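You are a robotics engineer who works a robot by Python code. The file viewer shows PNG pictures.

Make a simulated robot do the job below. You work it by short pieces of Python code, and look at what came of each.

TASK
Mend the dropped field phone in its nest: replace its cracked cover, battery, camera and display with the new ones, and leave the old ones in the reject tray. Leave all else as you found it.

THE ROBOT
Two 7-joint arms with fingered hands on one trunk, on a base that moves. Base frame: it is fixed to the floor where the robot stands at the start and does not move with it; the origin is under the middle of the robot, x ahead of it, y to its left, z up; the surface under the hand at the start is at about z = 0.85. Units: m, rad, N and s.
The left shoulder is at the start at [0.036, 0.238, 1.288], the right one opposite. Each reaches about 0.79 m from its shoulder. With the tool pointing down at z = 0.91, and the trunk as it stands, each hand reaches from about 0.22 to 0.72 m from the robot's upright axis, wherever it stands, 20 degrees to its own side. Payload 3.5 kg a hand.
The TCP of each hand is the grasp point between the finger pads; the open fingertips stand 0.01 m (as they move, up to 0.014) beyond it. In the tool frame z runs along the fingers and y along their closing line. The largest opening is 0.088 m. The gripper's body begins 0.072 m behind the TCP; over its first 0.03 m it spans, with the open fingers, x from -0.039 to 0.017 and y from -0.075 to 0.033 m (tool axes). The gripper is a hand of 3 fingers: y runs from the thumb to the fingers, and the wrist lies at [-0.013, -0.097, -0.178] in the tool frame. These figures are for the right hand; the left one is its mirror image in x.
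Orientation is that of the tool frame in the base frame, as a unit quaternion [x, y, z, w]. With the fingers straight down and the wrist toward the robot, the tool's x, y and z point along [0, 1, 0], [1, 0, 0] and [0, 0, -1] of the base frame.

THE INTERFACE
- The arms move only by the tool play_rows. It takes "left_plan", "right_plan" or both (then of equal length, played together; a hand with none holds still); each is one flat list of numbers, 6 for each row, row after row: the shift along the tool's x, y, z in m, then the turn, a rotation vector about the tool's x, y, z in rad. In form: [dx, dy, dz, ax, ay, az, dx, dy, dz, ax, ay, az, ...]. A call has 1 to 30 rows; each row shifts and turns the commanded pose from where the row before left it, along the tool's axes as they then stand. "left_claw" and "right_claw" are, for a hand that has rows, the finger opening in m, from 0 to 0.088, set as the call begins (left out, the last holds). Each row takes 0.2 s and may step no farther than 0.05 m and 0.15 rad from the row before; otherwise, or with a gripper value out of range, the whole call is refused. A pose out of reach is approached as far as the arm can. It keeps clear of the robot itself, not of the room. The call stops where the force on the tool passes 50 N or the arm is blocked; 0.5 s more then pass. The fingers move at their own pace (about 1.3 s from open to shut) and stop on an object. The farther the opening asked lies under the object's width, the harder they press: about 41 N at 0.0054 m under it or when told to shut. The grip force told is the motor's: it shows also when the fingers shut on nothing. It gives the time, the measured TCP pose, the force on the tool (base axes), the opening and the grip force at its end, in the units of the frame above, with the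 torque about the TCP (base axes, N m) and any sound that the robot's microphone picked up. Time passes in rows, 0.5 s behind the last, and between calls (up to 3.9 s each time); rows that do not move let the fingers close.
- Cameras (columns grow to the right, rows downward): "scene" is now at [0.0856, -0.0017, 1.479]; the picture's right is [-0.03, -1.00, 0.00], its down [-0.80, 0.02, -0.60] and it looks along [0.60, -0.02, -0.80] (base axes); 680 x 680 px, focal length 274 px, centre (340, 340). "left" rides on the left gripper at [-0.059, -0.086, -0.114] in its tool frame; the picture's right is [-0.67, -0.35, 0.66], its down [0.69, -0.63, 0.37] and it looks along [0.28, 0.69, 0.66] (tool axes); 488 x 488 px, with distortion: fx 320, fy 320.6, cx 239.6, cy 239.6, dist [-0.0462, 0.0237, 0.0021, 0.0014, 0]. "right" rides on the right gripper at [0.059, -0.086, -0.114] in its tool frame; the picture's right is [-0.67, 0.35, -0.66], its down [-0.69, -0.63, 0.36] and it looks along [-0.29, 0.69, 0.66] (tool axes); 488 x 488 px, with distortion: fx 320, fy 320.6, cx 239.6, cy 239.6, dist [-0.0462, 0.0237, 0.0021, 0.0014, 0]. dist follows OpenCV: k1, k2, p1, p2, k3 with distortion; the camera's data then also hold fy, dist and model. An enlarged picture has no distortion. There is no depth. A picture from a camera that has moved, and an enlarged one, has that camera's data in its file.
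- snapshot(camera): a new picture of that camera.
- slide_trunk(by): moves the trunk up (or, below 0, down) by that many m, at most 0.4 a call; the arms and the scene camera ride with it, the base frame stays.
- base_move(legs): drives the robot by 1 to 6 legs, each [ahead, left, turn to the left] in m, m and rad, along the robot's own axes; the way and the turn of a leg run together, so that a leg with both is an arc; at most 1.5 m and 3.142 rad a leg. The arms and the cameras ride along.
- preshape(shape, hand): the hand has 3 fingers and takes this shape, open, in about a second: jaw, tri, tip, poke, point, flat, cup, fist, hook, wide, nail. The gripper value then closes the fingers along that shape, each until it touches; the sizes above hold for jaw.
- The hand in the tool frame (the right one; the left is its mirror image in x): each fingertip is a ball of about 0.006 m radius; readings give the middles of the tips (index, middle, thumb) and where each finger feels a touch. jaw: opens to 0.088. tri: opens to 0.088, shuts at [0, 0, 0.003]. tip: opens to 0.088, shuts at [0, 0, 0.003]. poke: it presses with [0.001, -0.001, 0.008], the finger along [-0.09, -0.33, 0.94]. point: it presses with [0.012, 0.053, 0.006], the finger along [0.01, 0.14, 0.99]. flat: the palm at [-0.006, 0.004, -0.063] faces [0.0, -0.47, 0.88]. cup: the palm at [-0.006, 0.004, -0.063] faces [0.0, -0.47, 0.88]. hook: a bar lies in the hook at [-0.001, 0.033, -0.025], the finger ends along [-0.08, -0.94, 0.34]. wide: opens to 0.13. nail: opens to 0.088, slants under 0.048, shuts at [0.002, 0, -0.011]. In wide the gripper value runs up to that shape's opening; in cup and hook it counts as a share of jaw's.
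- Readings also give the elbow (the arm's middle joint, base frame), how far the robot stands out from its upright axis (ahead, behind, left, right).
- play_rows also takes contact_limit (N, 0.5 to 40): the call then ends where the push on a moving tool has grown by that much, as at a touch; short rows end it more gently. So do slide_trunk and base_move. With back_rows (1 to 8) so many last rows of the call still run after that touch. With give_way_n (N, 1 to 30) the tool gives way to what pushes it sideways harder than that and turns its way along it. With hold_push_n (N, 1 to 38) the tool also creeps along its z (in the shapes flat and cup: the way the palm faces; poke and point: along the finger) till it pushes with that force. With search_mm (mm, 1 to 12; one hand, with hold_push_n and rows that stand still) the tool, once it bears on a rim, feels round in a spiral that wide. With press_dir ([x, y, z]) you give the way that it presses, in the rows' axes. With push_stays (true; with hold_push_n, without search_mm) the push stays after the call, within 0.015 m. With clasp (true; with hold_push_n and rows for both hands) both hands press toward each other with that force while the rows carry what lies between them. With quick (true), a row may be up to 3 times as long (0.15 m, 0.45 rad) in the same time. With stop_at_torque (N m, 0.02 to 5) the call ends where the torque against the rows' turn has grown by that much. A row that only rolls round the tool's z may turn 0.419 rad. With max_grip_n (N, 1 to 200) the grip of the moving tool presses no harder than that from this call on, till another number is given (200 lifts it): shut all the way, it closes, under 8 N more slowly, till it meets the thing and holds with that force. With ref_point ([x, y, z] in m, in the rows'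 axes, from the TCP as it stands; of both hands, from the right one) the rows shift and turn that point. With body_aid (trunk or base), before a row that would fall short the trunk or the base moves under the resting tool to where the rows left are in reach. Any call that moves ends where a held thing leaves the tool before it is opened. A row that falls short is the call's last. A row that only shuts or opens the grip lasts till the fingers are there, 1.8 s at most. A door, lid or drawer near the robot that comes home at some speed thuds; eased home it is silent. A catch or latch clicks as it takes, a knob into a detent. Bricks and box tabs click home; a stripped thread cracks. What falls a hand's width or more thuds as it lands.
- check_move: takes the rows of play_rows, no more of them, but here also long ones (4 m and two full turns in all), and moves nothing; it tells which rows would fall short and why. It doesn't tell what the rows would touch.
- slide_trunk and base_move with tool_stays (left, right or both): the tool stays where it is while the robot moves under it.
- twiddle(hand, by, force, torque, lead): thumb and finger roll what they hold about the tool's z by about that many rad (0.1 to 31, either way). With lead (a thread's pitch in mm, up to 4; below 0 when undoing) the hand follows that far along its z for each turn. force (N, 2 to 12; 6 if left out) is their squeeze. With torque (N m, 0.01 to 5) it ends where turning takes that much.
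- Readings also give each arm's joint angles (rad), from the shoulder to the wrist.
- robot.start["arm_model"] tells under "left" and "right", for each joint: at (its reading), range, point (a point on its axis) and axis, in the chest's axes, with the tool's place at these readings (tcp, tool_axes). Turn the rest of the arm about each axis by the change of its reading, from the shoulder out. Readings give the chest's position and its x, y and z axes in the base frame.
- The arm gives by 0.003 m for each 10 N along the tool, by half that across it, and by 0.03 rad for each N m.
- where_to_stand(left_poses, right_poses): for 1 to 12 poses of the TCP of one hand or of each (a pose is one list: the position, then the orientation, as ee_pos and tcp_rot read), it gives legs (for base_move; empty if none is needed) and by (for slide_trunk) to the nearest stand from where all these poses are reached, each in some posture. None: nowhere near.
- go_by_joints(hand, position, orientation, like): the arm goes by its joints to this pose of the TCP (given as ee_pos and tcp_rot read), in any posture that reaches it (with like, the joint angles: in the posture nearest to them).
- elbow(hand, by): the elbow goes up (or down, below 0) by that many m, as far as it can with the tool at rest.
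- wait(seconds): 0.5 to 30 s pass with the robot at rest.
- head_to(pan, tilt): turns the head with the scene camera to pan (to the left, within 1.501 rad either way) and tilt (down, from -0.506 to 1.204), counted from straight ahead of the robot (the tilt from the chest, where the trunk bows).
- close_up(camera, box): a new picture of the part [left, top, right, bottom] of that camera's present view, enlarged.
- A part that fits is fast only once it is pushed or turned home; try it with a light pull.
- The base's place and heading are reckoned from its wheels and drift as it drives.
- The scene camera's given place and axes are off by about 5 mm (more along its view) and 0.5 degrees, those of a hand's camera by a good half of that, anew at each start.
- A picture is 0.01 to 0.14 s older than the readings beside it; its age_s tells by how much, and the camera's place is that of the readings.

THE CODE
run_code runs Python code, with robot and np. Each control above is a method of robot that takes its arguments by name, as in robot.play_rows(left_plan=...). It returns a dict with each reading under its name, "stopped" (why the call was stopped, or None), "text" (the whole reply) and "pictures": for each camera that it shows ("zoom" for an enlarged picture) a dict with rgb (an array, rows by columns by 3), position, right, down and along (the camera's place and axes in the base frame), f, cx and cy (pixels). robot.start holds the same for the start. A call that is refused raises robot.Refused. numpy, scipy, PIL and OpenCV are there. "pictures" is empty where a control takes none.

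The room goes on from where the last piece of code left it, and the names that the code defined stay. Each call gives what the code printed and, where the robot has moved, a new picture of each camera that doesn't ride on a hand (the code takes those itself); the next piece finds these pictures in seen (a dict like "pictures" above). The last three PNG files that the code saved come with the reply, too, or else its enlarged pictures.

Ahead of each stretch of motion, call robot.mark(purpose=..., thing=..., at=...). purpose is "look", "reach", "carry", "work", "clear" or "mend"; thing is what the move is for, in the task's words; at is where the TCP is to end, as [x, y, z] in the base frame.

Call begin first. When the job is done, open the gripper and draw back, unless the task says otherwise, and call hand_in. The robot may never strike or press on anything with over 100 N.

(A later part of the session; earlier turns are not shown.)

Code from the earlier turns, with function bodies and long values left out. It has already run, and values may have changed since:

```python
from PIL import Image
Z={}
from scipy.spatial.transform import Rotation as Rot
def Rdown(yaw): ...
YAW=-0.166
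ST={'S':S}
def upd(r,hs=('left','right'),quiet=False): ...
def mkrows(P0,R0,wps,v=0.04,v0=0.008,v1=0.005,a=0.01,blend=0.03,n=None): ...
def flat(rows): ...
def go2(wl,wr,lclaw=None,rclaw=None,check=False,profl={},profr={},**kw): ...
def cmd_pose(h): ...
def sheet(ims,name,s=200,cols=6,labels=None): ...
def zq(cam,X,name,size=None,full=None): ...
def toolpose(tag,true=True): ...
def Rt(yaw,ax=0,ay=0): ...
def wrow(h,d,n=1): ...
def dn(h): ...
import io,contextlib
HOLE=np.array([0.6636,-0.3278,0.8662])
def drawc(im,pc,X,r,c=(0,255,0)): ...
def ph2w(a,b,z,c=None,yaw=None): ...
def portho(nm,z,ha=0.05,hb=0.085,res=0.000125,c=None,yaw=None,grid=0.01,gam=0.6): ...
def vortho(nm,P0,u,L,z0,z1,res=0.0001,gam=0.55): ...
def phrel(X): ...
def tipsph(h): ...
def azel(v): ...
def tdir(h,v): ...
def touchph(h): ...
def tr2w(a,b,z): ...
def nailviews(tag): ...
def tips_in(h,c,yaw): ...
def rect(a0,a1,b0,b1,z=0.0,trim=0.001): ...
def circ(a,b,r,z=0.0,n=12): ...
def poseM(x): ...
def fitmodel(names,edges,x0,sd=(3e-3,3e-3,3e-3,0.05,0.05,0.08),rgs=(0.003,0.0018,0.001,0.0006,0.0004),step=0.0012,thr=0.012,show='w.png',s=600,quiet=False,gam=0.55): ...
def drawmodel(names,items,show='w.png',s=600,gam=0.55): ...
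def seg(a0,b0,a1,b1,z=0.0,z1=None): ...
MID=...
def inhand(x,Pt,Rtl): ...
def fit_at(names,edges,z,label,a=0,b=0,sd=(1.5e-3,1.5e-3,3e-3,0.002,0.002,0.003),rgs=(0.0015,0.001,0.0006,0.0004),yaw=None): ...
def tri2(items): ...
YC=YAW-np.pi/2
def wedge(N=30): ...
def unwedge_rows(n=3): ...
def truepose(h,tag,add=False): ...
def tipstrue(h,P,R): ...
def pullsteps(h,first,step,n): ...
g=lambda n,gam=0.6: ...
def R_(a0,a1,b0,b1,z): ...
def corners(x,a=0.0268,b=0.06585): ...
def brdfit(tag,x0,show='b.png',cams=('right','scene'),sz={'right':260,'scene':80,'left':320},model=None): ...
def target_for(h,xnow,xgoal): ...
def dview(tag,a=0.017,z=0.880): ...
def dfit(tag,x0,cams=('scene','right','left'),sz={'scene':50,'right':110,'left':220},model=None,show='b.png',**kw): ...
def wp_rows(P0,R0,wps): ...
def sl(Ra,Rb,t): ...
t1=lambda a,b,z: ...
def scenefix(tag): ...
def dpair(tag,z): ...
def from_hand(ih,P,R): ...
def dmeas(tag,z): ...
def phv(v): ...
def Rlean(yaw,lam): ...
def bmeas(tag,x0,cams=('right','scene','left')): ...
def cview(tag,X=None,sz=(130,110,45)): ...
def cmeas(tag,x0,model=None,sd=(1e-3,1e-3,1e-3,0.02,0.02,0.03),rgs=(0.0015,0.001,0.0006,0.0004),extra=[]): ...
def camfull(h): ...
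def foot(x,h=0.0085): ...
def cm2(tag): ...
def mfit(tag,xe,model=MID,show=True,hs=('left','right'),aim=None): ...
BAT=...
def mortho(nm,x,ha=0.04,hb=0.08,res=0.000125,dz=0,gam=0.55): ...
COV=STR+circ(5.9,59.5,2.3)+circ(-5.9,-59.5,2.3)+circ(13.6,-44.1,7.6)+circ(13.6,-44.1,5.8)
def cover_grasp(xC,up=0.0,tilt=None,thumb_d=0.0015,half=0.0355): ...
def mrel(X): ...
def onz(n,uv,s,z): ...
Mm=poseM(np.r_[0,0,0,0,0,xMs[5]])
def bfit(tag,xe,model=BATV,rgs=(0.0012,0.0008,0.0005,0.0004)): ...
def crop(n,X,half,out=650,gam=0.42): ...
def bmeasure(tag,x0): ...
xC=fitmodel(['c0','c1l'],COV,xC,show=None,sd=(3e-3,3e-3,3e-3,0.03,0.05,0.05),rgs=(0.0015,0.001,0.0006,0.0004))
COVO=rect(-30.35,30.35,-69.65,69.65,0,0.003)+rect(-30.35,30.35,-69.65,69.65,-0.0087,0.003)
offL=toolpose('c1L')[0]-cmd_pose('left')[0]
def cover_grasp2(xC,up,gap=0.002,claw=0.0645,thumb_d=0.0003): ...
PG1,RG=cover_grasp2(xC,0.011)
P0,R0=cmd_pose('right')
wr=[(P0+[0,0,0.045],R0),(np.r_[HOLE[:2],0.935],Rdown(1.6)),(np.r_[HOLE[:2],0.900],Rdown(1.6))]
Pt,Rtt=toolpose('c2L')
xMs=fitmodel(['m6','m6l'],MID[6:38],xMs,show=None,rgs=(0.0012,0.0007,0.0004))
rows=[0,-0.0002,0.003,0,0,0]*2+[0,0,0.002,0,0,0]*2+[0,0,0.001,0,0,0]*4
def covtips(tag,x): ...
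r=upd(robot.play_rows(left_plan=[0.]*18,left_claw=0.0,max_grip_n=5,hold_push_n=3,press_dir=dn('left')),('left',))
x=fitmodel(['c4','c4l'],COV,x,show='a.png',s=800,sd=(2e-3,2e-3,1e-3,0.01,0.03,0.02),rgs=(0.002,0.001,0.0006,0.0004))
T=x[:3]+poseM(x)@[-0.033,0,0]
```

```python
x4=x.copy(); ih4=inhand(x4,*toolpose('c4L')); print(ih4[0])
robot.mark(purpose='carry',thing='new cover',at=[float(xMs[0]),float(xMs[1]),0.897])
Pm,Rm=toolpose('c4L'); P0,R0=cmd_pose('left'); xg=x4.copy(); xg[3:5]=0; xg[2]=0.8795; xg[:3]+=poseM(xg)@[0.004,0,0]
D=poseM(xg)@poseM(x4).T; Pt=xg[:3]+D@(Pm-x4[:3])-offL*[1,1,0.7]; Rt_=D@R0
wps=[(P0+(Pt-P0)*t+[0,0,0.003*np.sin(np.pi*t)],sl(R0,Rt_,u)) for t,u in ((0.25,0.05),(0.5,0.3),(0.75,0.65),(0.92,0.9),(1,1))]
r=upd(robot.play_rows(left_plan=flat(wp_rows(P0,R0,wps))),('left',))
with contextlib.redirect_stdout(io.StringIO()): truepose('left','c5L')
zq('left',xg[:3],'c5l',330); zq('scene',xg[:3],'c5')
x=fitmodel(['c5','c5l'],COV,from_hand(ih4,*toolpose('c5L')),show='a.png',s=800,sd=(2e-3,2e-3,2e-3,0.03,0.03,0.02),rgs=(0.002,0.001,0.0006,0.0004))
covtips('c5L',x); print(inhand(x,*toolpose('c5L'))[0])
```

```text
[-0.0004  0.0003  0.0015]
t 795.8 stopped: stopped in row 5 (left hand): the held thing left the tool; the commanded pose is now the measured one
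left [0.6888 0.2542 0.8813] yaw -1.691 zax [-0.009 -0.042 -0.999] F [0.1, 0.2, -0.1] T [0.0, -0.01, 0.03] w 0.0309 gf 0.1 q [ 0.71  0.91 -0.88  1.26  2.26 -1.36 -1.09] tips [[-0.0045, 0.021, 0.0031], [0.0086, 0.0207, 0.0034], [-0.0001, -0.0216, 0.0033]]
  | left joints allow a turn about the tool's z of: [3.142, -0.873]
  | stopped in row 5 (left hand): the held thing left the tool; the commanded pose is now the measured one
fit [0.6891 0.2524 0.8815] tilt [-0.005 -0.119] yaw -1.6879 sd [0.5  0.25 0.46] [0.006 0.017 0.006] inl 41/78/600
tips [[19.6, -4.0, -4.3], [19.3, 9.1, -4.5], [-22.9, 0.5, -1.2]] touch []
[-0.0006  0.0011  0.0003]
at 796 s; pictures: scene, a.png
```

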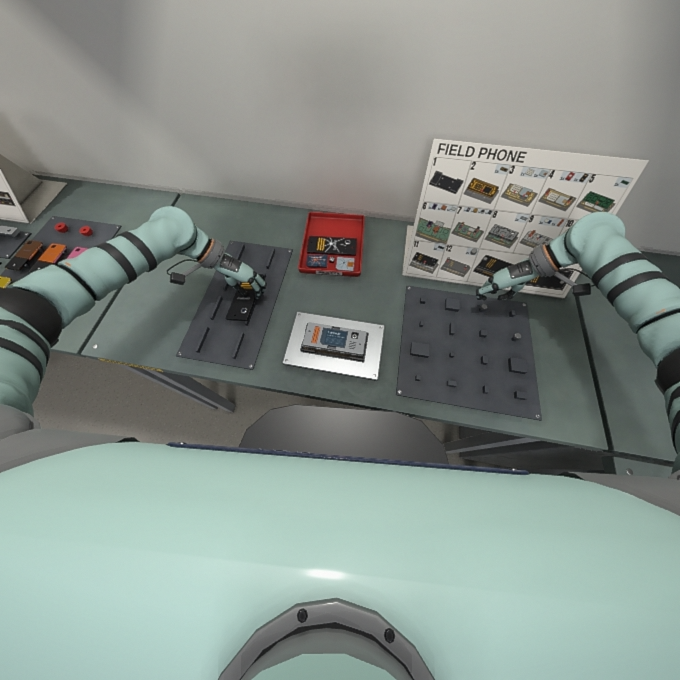

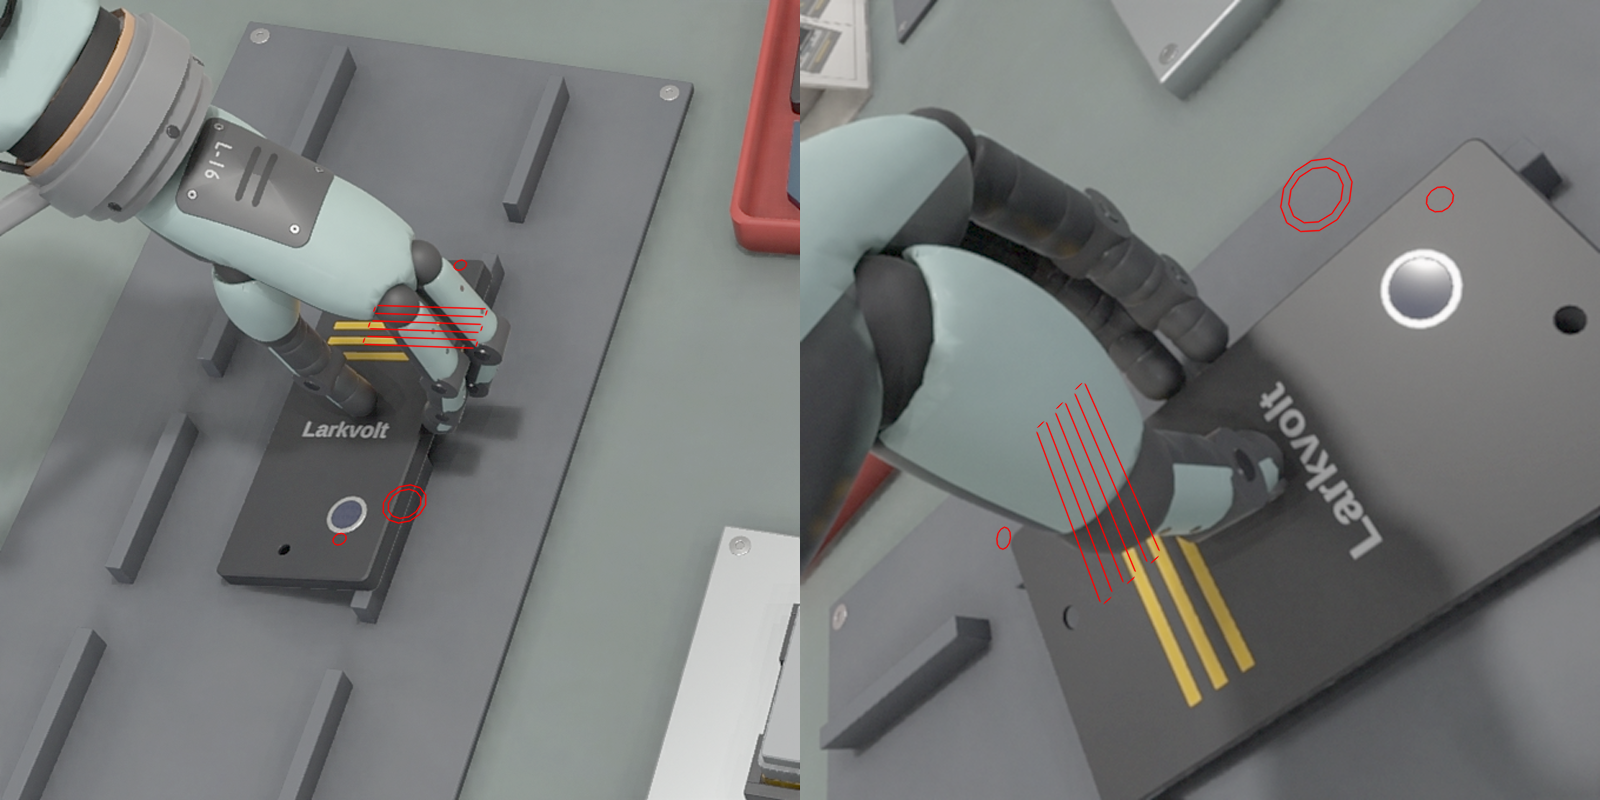

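```python
r=upd(robot.wait(seconds=0.5),('left',))
with contextlib.redirect_stdout(io.StringIO()): truepose('left','c6L')
zq('scene',xg[:3]+[0,0.01,0],'c6'); zq('right',xg[:3]+[0,0.01,-0.01],'c6r')
sheet([g('c6'),g('c6L'),g('c6r',0.5)],'a.png',680,3)
```

```text
t 796.8 stopped: None
left [0.6897 0.2552 0.8825] yaw -1.689 zax [-0.006 -0.038 -0.999] F [0.5, 2.7, 4.8] T [0.1, -0.01, -0.01] w 0.0106 gf 0.0 q [ 0.71  0.91 -0.88  1.26  2.26 -1.36 -1.09] tips [[-0.0047, 0.0127, 0.0026], [0.0092, 0.0149, 0.0041], [-0.0007, -0.0115, 0.0039]]
  | left_mean force: [0.02, 0.76, 3.25]
  | left_touch: [[-0.0051, 0.0092, 0.0058], -, [-0.0032, -0.0162, 0.0111]]
  | right_mean force: [0.18, 0.03, -0.04]
at 797 s; pictures: scene
```

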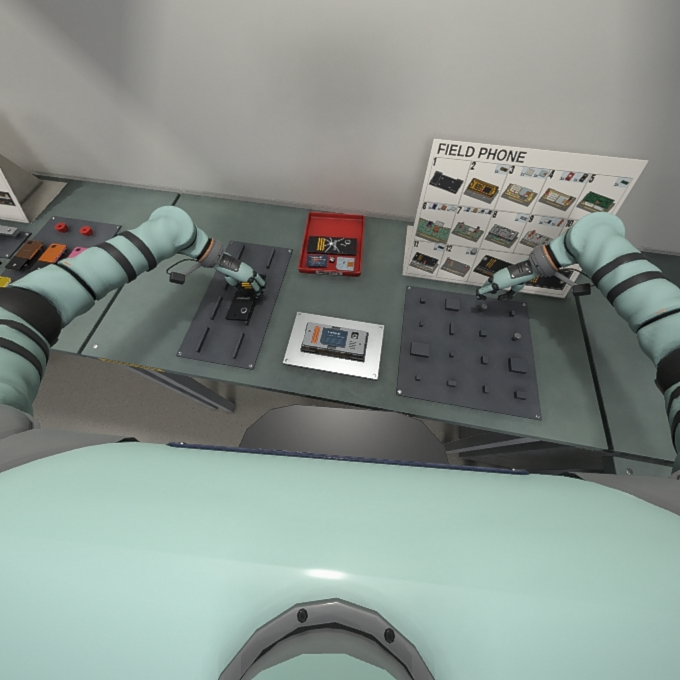

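```python
print([k in Z for k in ('c6','c6L','c6r')])
sheet([g('c6'),g('c6L')],'a.png',900,2)
p=robot.snapshot(camera='right')['pictures']['right']; Image.fromarray(p['rgb']).save('b.png')
```

```text
[True, True, True]
at 797 s; pictures: a.png, b.png
```

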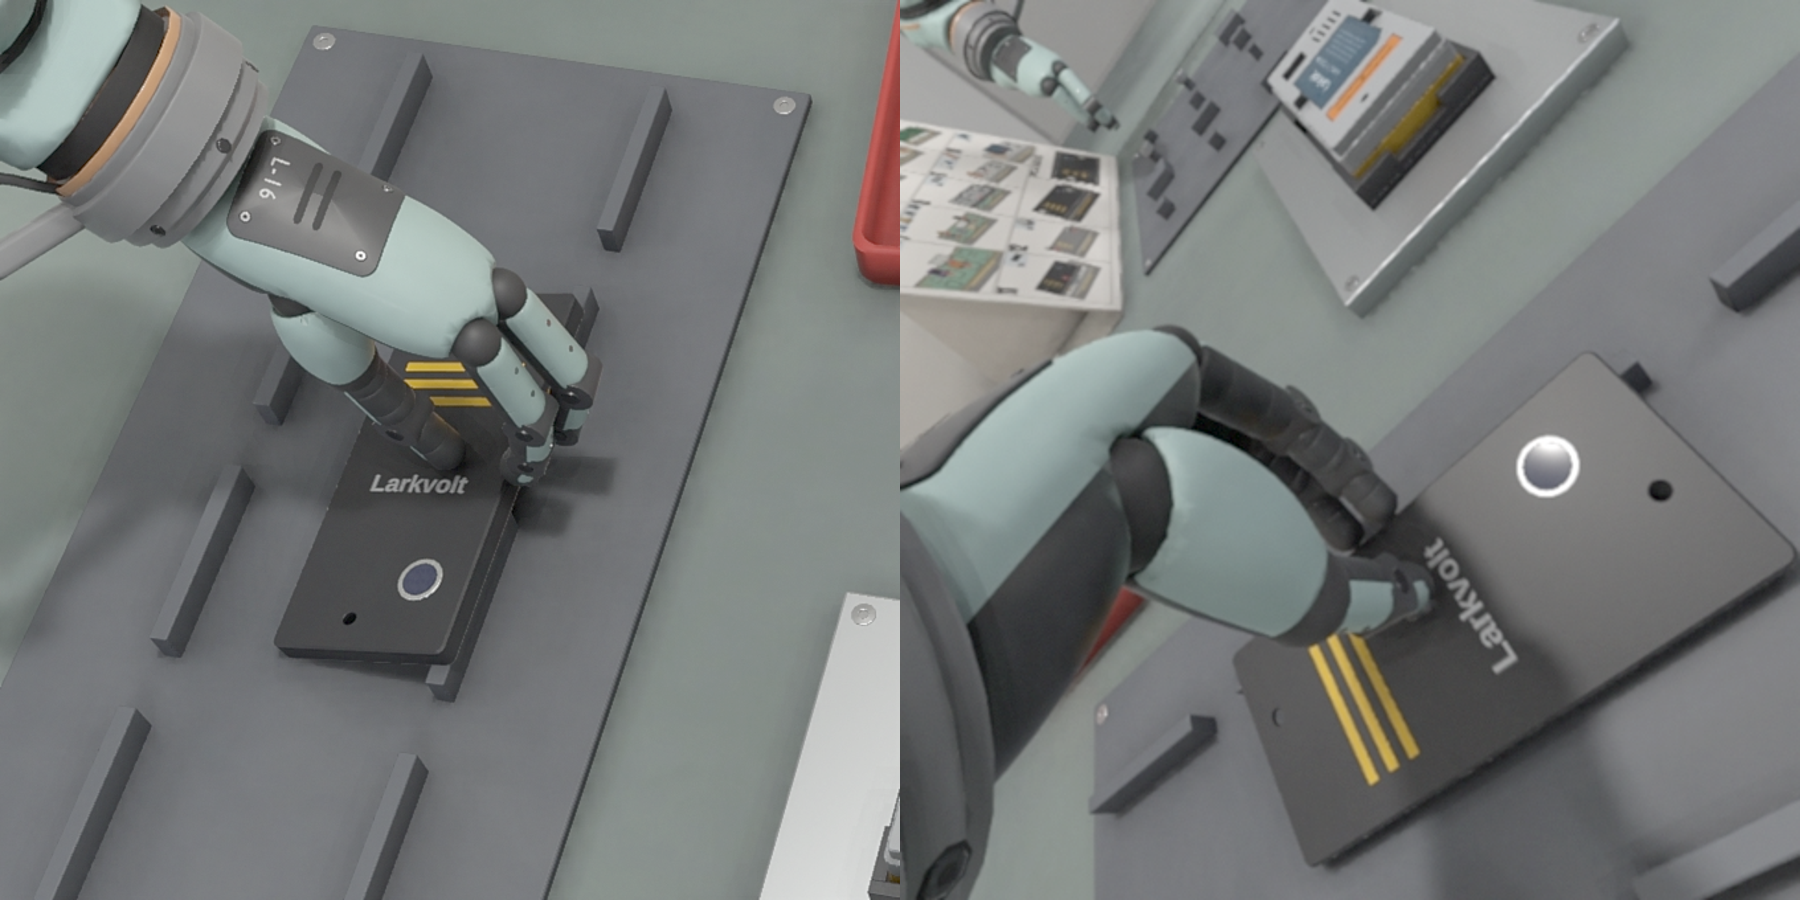

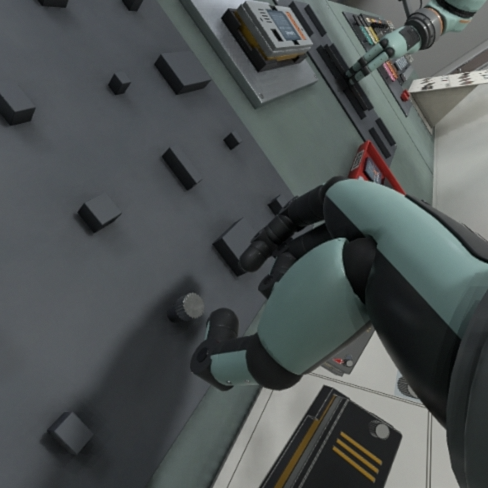

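```python
zq('left',np.array([0.69,0.275,0.868]),'c6l',400)
Xh,e=tri2([('c6',(349,618),900),('c6L',(761,490),900)]); Xl,e2=tri2([('c6',(420,579),900),('c6L',(648,465),900)]); print(Xh,e,Xl,e2)
x0=np.array([0,0,0,0,-0.2,-1.71]); x0[:3]=Xh-poseM(x0)@[-0.0059,-0.0595,0]
x=fitmodel(['c6','c6l'],COV,x0,show=None,sd=(2e-3,2e-3,2e-3,0.03,0.05,0.05),rgs=(0.003,0.002,0.001,0.0006,0.0004)); x6=x.copy()
drawmodel(['c6','c6l'],[(COV,x,(255,0,0)),(COVO,x,(0,255,255))],'a.png',900)
covtips('c6L',x)
Image.fromarray(np.vstack([portho(n,0.866,0.075,0.14,0.0002,c=np.array([0.69,0.275]),yaw=YC) for n in ('c0','c6')])).save('b.png')
```

```text
[0.6339 0.29   0.8682] [0.0, 0.0] [0.6454 0.2683 0.8728] [0.1, 0.1]
fit [0.6913 0.2744 0.8699] tilt [ 0.002 -0.219] yaw -1.7313 sd [0.07 0.15 0.1 ] [0.002 0.006 0.003] inl 425/459/600
tips [[34.6, -2.1, 3.8], [35.9, 11.9, 2.0], [10.4, 0.9, 6.8]] touch [[30.6, -2.6, 1.2], None, [4.6, -1.8, 0.6]]
at 797 s; pictures: scene, a.png, b.png
```

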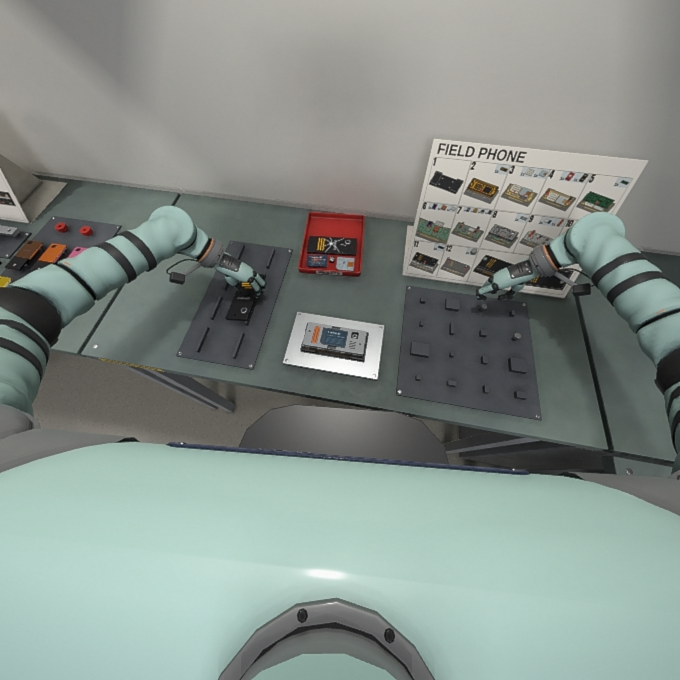

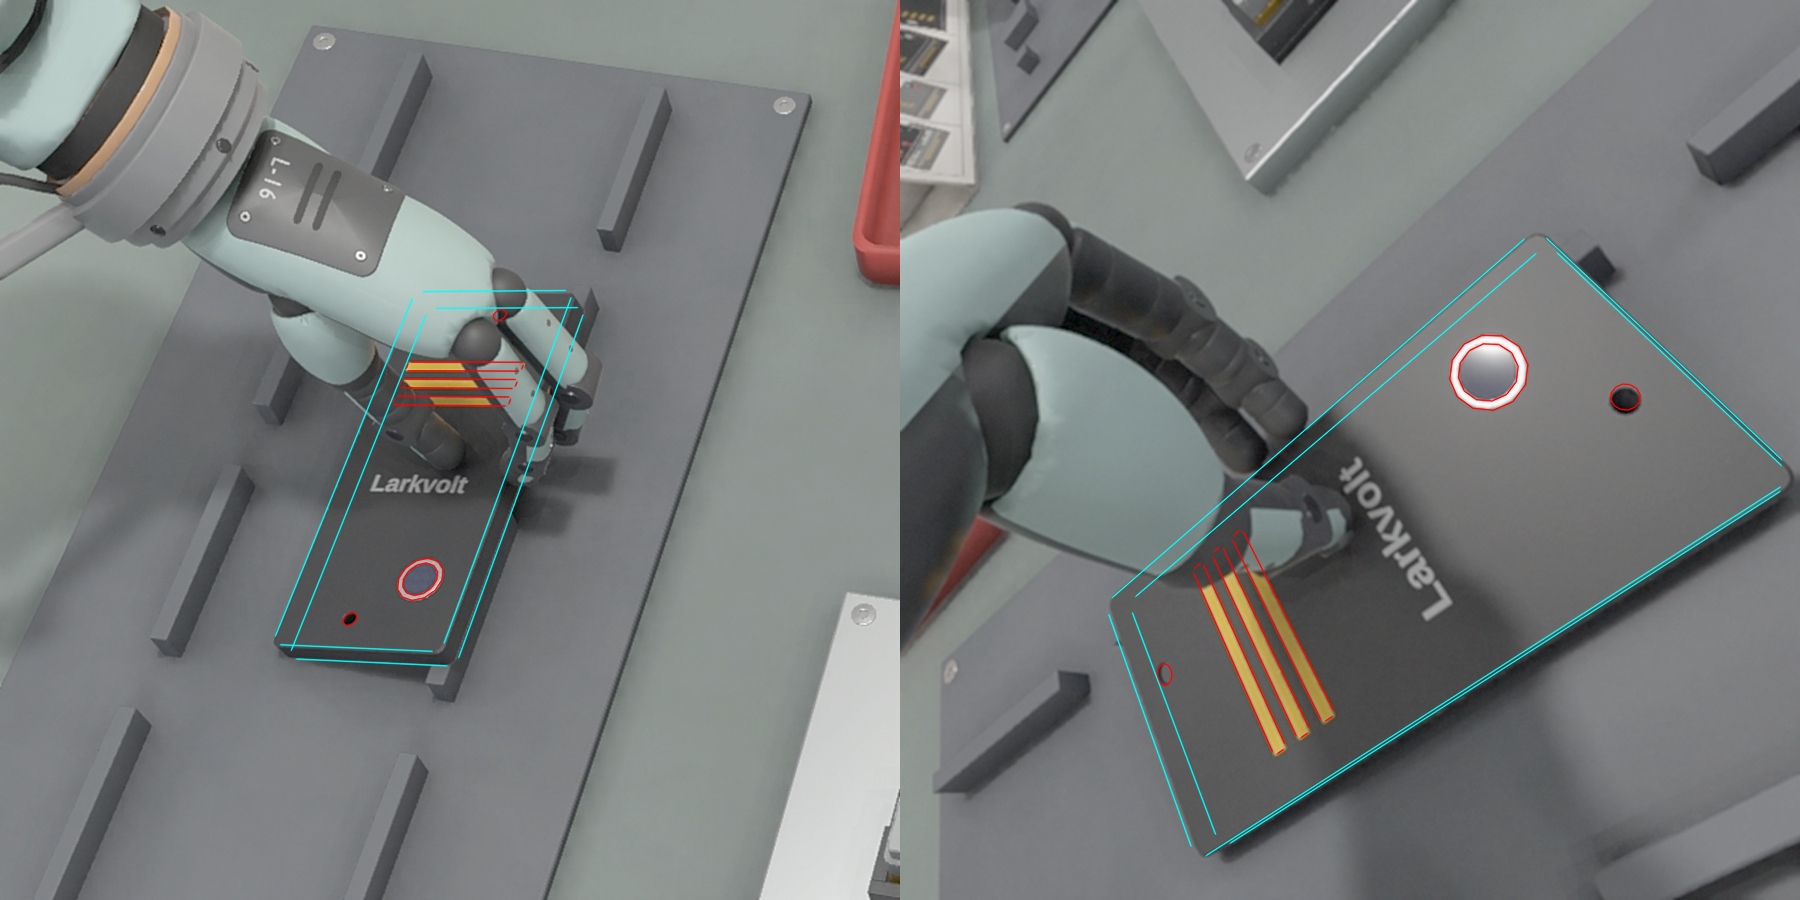

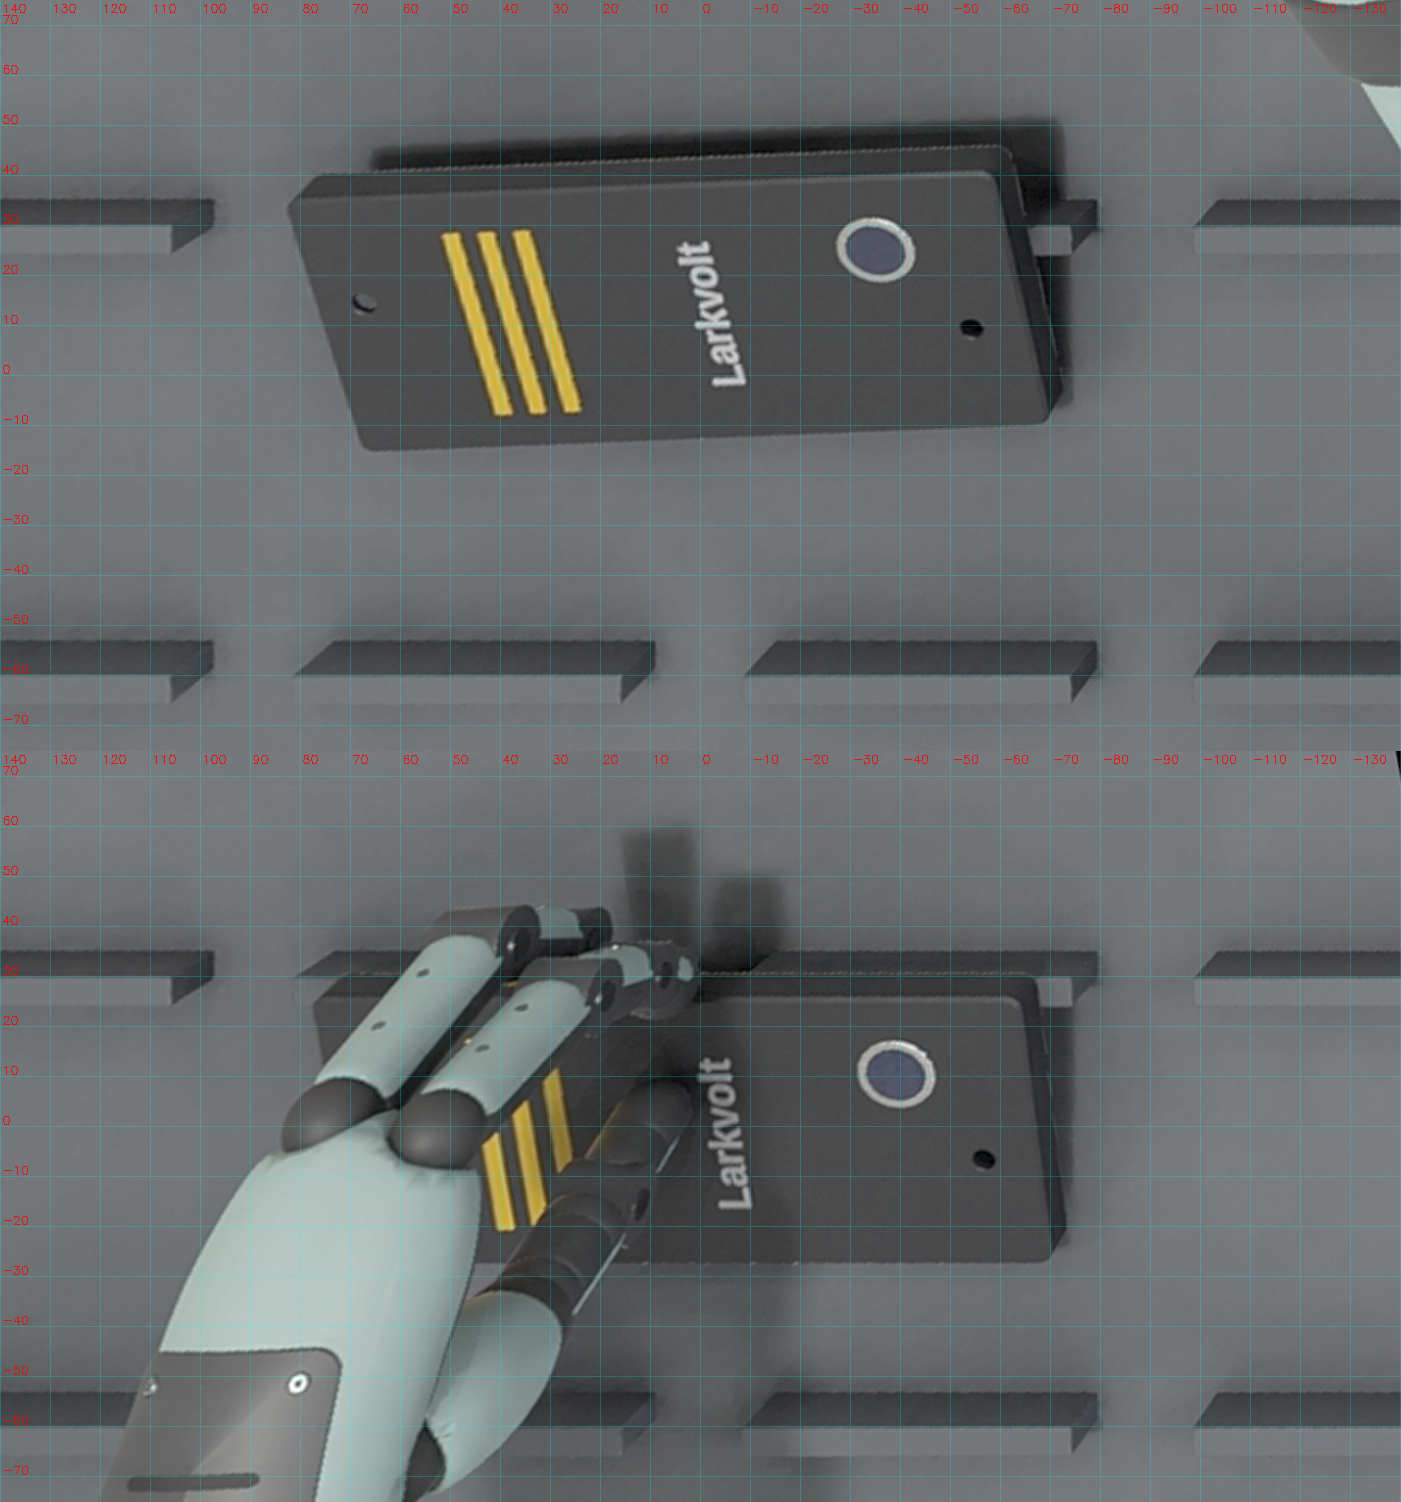

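```python
def lane(a,b,z): return np.r_[np.array([0.69,0.275])+Rot.from_euler('z',YC).as_matrix()[:2,:2]@np.array([a,b])*1e-3,z]
def lanerel(X): X=np.array(X); return np.r_[Rot.from_euler('z',-YC).as_matrix()[:2,:2]@(X[:2]-[0.69,0.275])*1e3,X[2]].round(4)
M=poseM(x6); print([lanerel(x6[:3]+M@np.array(p)*1e-3).tolist() for p in ((30.4,-0.7,0),(30.4,-0.7,-8.7),(-30.6,-0.7,0),(-30.6,-0.7,-8.7))])
robot.mark(purpose='mend',thing='new cover, slide it flat onto the mat for a sure grip',at=[float(v) for v in lane(-12,1.4,0.875)])
r=upd(robot.play_rows(left_plan=wrow('left',[0,0,0.005],1),left_claw=0.02),('left',),True)
r=upd(robot.preshape(shape='tip',hand='left'),('left',))
with contextlib.redirect_stdout(io.StringIO()): truepose('left','c7L')
zq('scene',x6[:3],'c7'); zq('left',x6[:3],'c7l',400)
x=fitmodel(['c7','c7l'],COV,x6,show='a.png',s=800,sd=(2e-3,2e-3,2e-3,0.03,0.05,0.05),rgs=(0.002,0.001,0.0006,0.0004)); print(lanerel(x[:3]))
Pt,Rtt=toolpose('c7L'); print([lanerel(Pt+Rtt@np.array(t)).tolist() for t in r['left_fingertips']], Pt-cmd_pose('left')[0])
```

```text
[[30.045, 0.8444, 0.8765], [31.9344, 0.8715, 0.868], [-29.4981, 0.53, 0.8633], [-27.6087, 0.5572, 0.8548]]
t 798.6 stopped: None
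left [0.6888 0.253  0.8843] yaw -1.691 zax [-0.007 -0.044 -0.999] F [0.6, 0.0, 0.2] T [-0.04, -0.01, -0.03] w 0.0747 gf 0.0 q [ 0.71  0.92 -0.88  1.28  2.26 -1.36 -1.08] tips [[0.0007, 0.0482, 0.0017], [0.008, -0.0049, -0.0363], [0.0, -0.0489, 0.001]]
fit [0.6912 0.2745 0.8699] tilt [-0.   -0.21] yaw -1.7297 sd [0.07 0.13 0.1 ] [0.002 0.006 0.003] inl 297/360/600
[0.265  1.2803 0.8699]
[[69.4277, 5.722, 0.8861], [14.5163, 10.4844, 0.9219], [-27.48, 0.5039, 0.8828]] [-0.0001 -0.0009  0.0008]
at 809 s; pictures: scene, a.png
```

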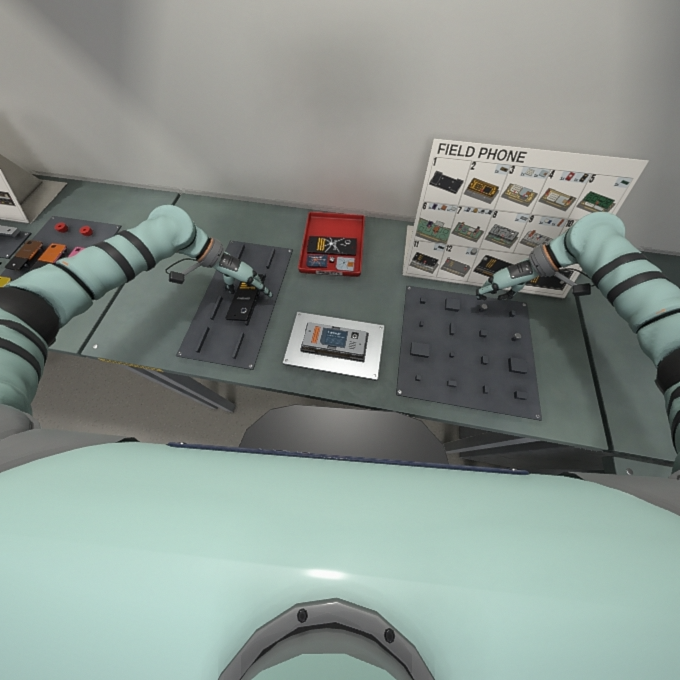

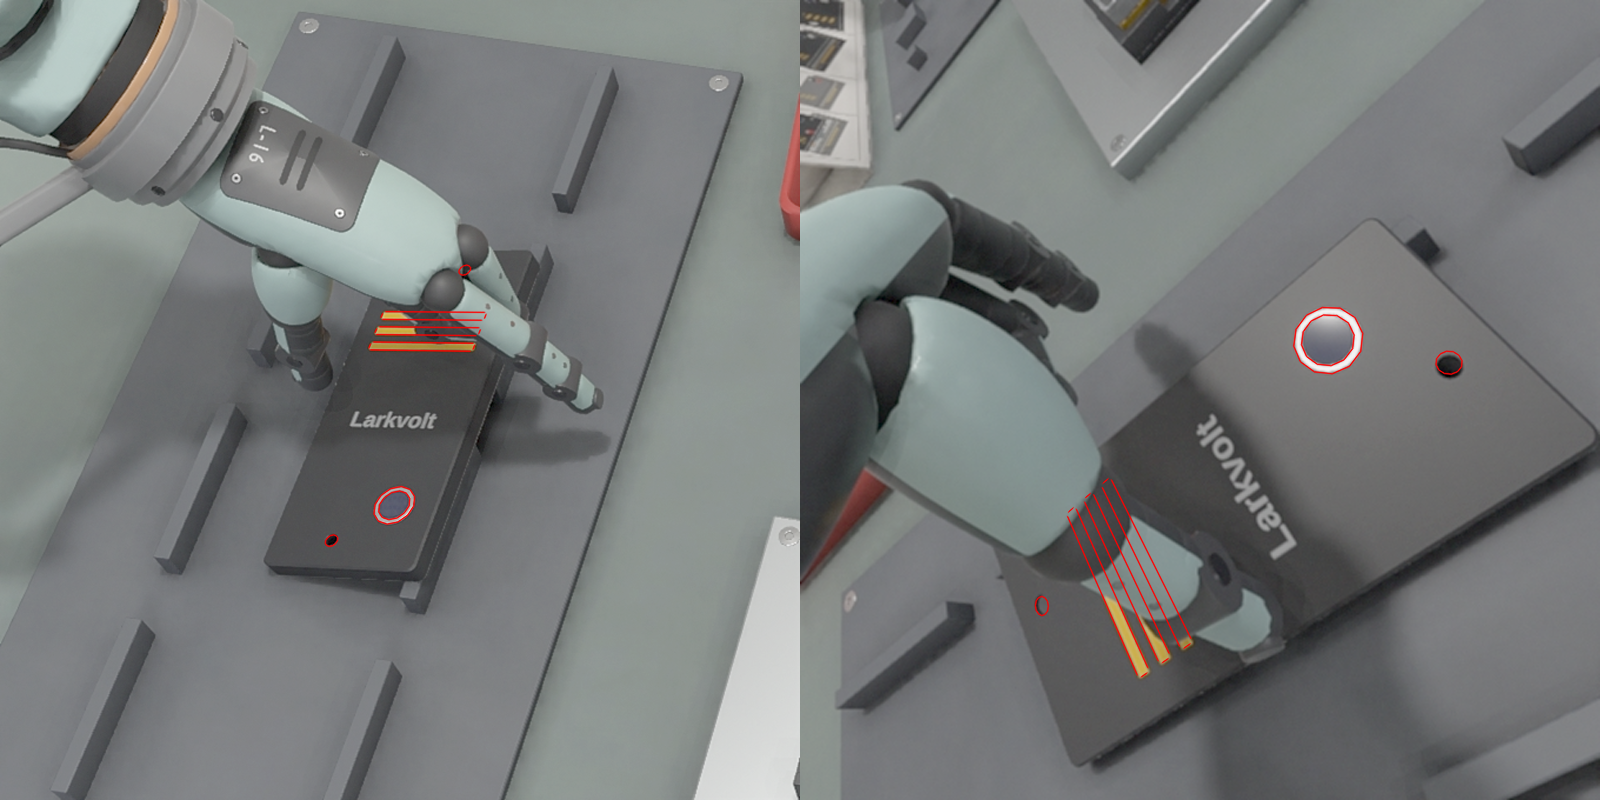

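```python
offL=np.array([0.0,0.0,0.0006]); RL=Rdown(YC)
A=lane(1.5,1.4,0.8752)-offL; B=lane(-13.0,1.4,0.8742)-offL
P0,R0=cmd_pose('left')
rows=np.vstack([mkrows(P0,R0,[(A,RL)],v=0.007,v0=0.005,v1=0.004,a=0.003),mkrows(A,RL,[(B,RL)],v=0.003,v0=0.003,v1=0.002,a=0.002)])
r=upd(robot.play_rows(left_plan=flat(rows),left_claw=0.068,max_grip_n=8),('left',))
print([l for l in r['text'].split('\n') if 'heard' in l])
with contextlib.redirect_stdout(io.StringIO()): truepose('left','c8L')
xe=np.r_[lane(-8.5,1.3,0.8635),0,0,YC]
zq('scene',xe[:3],'c8'); zq('left',xe[:3],'c8l',400)
x=fitmodel(['c8','c8l'],COV,xe,show='a.png',s=800,sd=(3e-3,3e-3,2e-3,0.02,0.03,0.05),rgs=(0.003,0.002,0.001,0.0006,0.0004)); print(lanerel(x[:3]))
Pt,Rtt=toolpose('c8L'); print([lanerel(Pt+Rtt@np.array(t)).tolist() for t in r['left_fingertips']], Pt-cmd_pose('left')[0])
```

```text
t 815.0 stopped: None
left [0.6927 0.2874 0.8727] yaw -1.735 zax [-0.004  0.    -1.   ] F [-0.1, -0.6, -0.1] T [-0.03, 0.01, 0.02] w 0.0658 gf 0.1 q [ 0.72  0.91 -0.88  1.17  2.29 -1.44 -1.17] tips [[0.0001, 0.0402, 0.0037], [0.0081, -0.0032, -0.0394], [-0.0001, -0.0409, 0.0016]]
  | left joints allow a turn about the tool's z of: [2.967, -0.873]
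[]
fit [0.693  0.2833 0.8631] tilt [ 0.001 -0.008] yaw -1.7365 sd [0.07 0.1  0.16] [0.002 0.01  0.002] inl 188/249/600
[-8.6467  1.615   0.8631]
[[27.9074, 1.8319, 0.8702], [-15.5478, 9.9541, 0.9132], [-53.1948, 1.5784, 0.8722]] [ 0.0002 -0.0007 -0.0002]
at 815 s; pictures: scene, a.png
```

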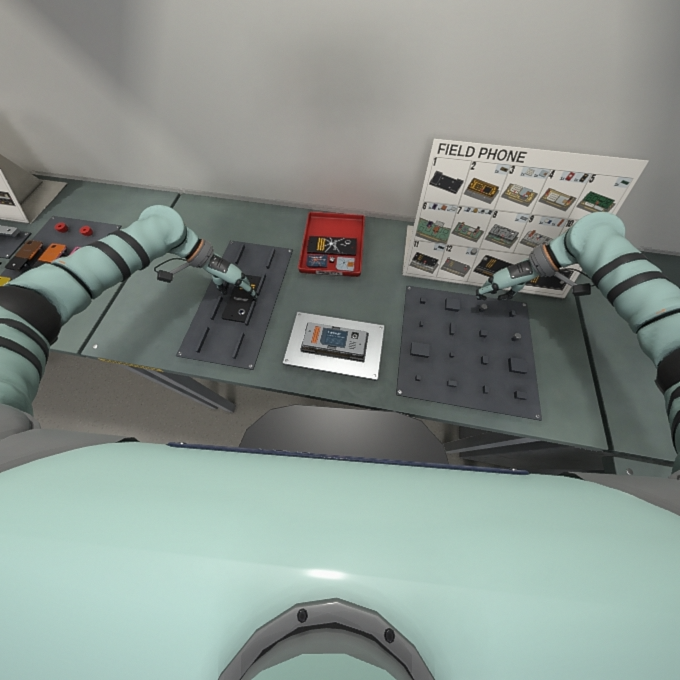

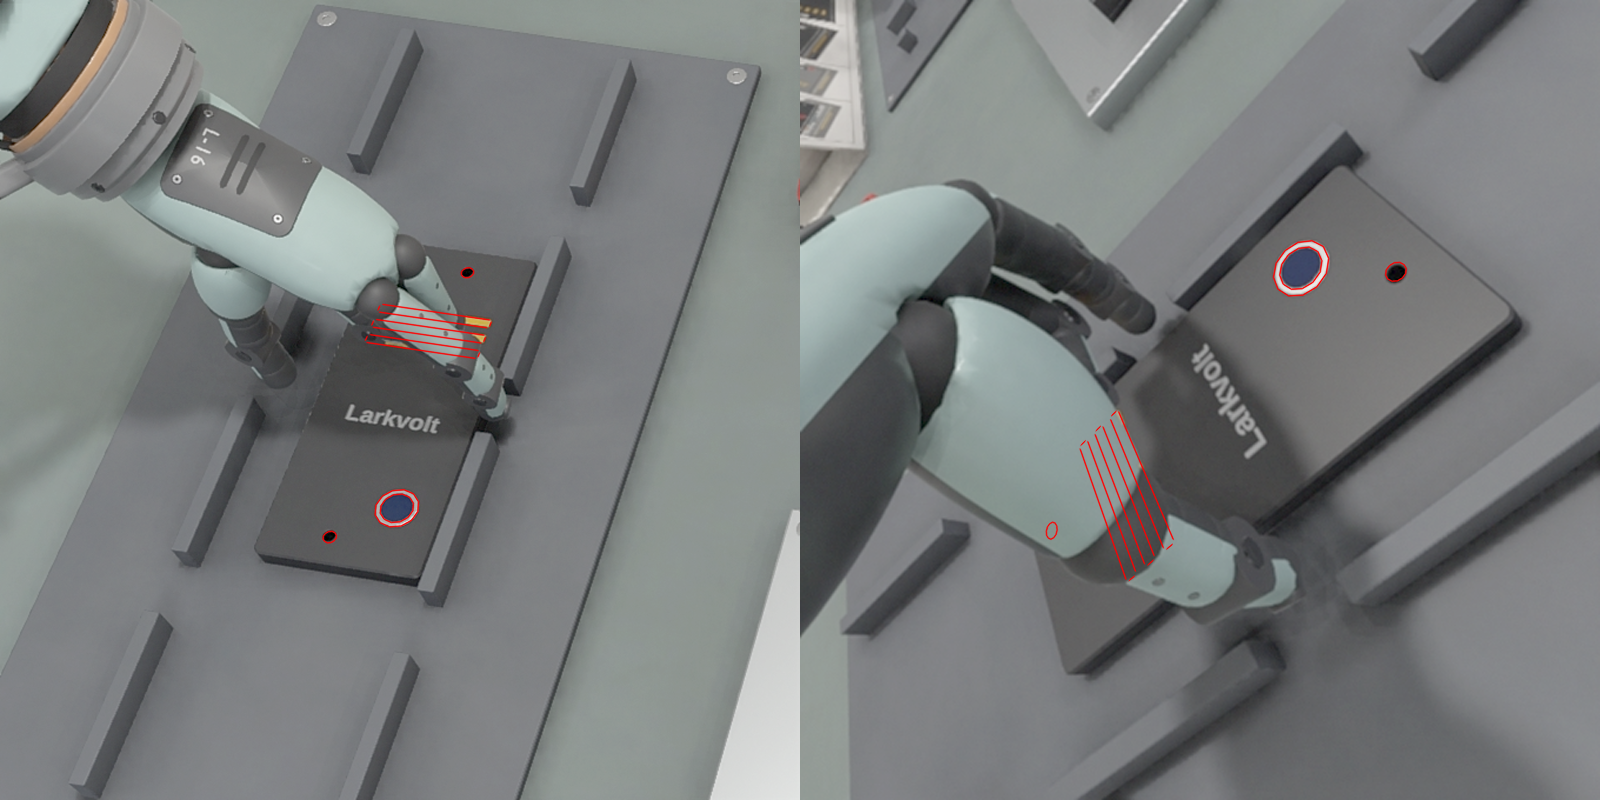

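```python
x8=x.copy(); offL=np.array([0.0001,-0.0005,0.0])
robot.mark(purpose='reach',thing='new cover',at=[float(v) for v in lane(-8.6,1.0,0.864)])
P0,R0=cmd_pose('left'); Rg=Rt(YC,-0.008,0)
A=lane(-8.6,1.0,0.8715)-offL
wps=[(A,Rg)]+[(A-[0,0,dz],Rg) for dz in (0.002,0.004,0.0055,0.0065,0.0075,0.0085,0.0095)]
print((Rg@np.array([0,0.04,0]))[2])
if (Rg@np.array([0,0.04,0]))[2]<0: Rg=Rt(YC,0.008,0); wps=[(p,Rg) for p,_ in wps]
r=upd(robot.play_rows(left_plan=flat(wp_rows(P0,R0,wps)),left_claw=0.0645,contact_limit=2.5),('left',))
covtips('c9L',x8)
```

```text
0.00031999658667758934
t 817.3 stopped: stopped in row 8 (left hand): the force on the tool changed by as much as was asked; the commanded pose now lies on the row's line, as far along as the tool got
left [0.693  0.2828 0.8635] yaw -1.739 zax [-0.007 -0.007 -1.   ] F [-0.1, 0.6, 0.2] T [-0.03, 0.01, -0.02] w 0.0624 gf 0.0 q [ 0.71  0.89 -0.88  1.14  2.28 -1.44 -1.19] tips [[-0.0004, 0.0384, 0.0033], [0.0081, -0.0032, -0.0394], [0.0004, -0.0399, 0.0023]]
  | left joints allow a turn about the tool's z of: [2.967, -0.873]
  | stopped in row 8 (left hand): the force on the tool changed by as much as was asked; the commanded pose now lies on the row's line, as far along as the tool got
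tips [[39.0, -0.2, -0.9], [-2.6, 8.5, 41.7], [-39.3, 0.6, 0.1]] touch []
at 817 s; pictures: scene, 8325_zoom.png, 8326_zoom.png
```

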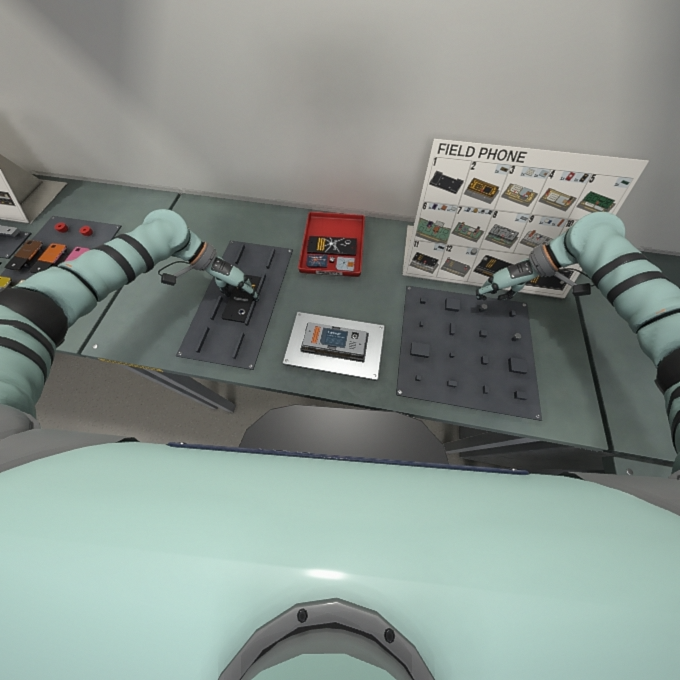

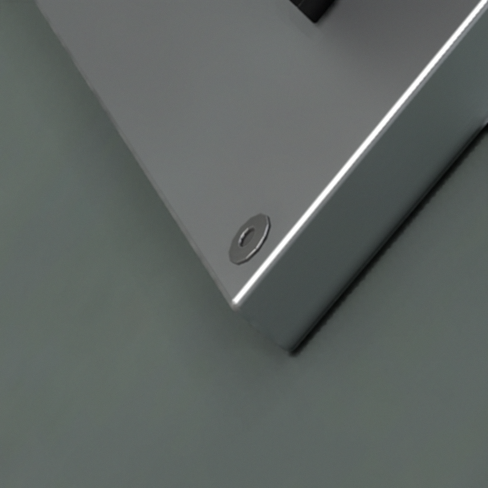

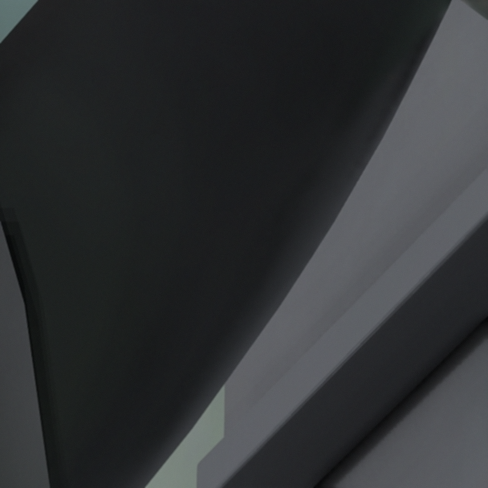

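```python
r=upd(robot.play_rows(left_plan=[0.]*18,hold_push_n=4),('left',))
covtips('c10L',x8)
r=upd(robot.play_rows(left_plan=[0.]*18,left_claw=0.0,max_grip_n=8,hold_push_n=4),('left',))
with contextlib.redirect_stdout(io.StringIO()): truepose('left','c11L')
zq('scene',x8[:3],'c11'); zq('left',x8[:3],'c11l',400)
x=fitmodel(['c11','c11l'],COV,x8,show='a.png',s=800,sd=(2e-3,2e-3,1e-3,0.01,0.01,0.03),rgs=(0.002,0.001,0.0006,0.0004)); print(lanerel(x[:3]))
covtips('c11L',x)
T=x[:3]+poseM(x)@[0.033,0,0]; zq('left',T,'t1'); zq('left',x[:3]+poseM(x)@[-0.033,0,0],'t2'); sheet([g('t1',0.45),g('t2',0.45)],'b.png',700,2)
```

```text
t 818.1 stopped: None
left [0.6932 0.2833 0.8649] yaw -1.737 zax [-0.002 -0.006 -1.   ] F [0.3, 0.2, 3.5] T [0.14, -0.03, -0.01] w 0.0621 gf 0.0 q [ 0.71  0.88 -0.88  1.14  2.28 -1.44 -1.19] tips [[-0.0004, 0.0384, 0.0033], [0.0081, -0.0032, -0.0394], [0.0004, -0.0399, 0.0023]]
  | left_mean force: [0.06, -0.03, 2.86]
  | left_touch: [-, -, [-0.0017, -0.0443, 0.0093]]
  | right_mean force: [0.05, 0.24, -0.22]
  | left joints allow a turn about the tool's z of: [2.967, -0.873]
tips [[38.7, -0.5, -1.8], [-2.8, 8.1, 41.0], [-39.6, 0.3, -0.6]] touch [None, None, [-44.0, -1.8, -7.5]]
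t 819.6 stopped: None
left [0.6934 0.283  0.8654] yaw -1.737 zax [-0.003 -0.008 -1.   ] F [0.2, 0.6, 3.3] T [-0.02, 0.03, 0.04] w 0.0564 gf 7.8 q [ 0.71  0.88 -0.87  1.14  2.28 -1.44 -1.19] tips [[0.0004, 0.0332, 0.003], [0.0075, -0.003, -0.0465], [0.0, -0.037, 0.0025]]
  | left_mean force: [-0.38, 0.28, 4.59]
  | left_touch: [[-0.0012, 0.0306, 0.0051], -, [-0.0015, -0.0344, 0.004]]
  | right_mean force: [-0.05, -0.11, -0.03]
  | left joints allow a turn about the tool's z of: [2.967, -0.873]
fit [0.6929 0.2835 0.8636] tilt [ 0.002 -0.008] yaw -1.7363 sd [0.07 0.11 0.14] [0.002 0.007 0.002] inl 177/245/600
[-8.8416  1.4958  0.8636]
tips [[34.8, 0.7, -1.6], [-1.4, 7.8, 47.9], [-35.4, 0.1, -1.1]] touch [[32.2, -1.0, -3.7], None, [-32.8, -1.4, -2.6]]
at 820 s; pictures: scene, a.png, b.png
```

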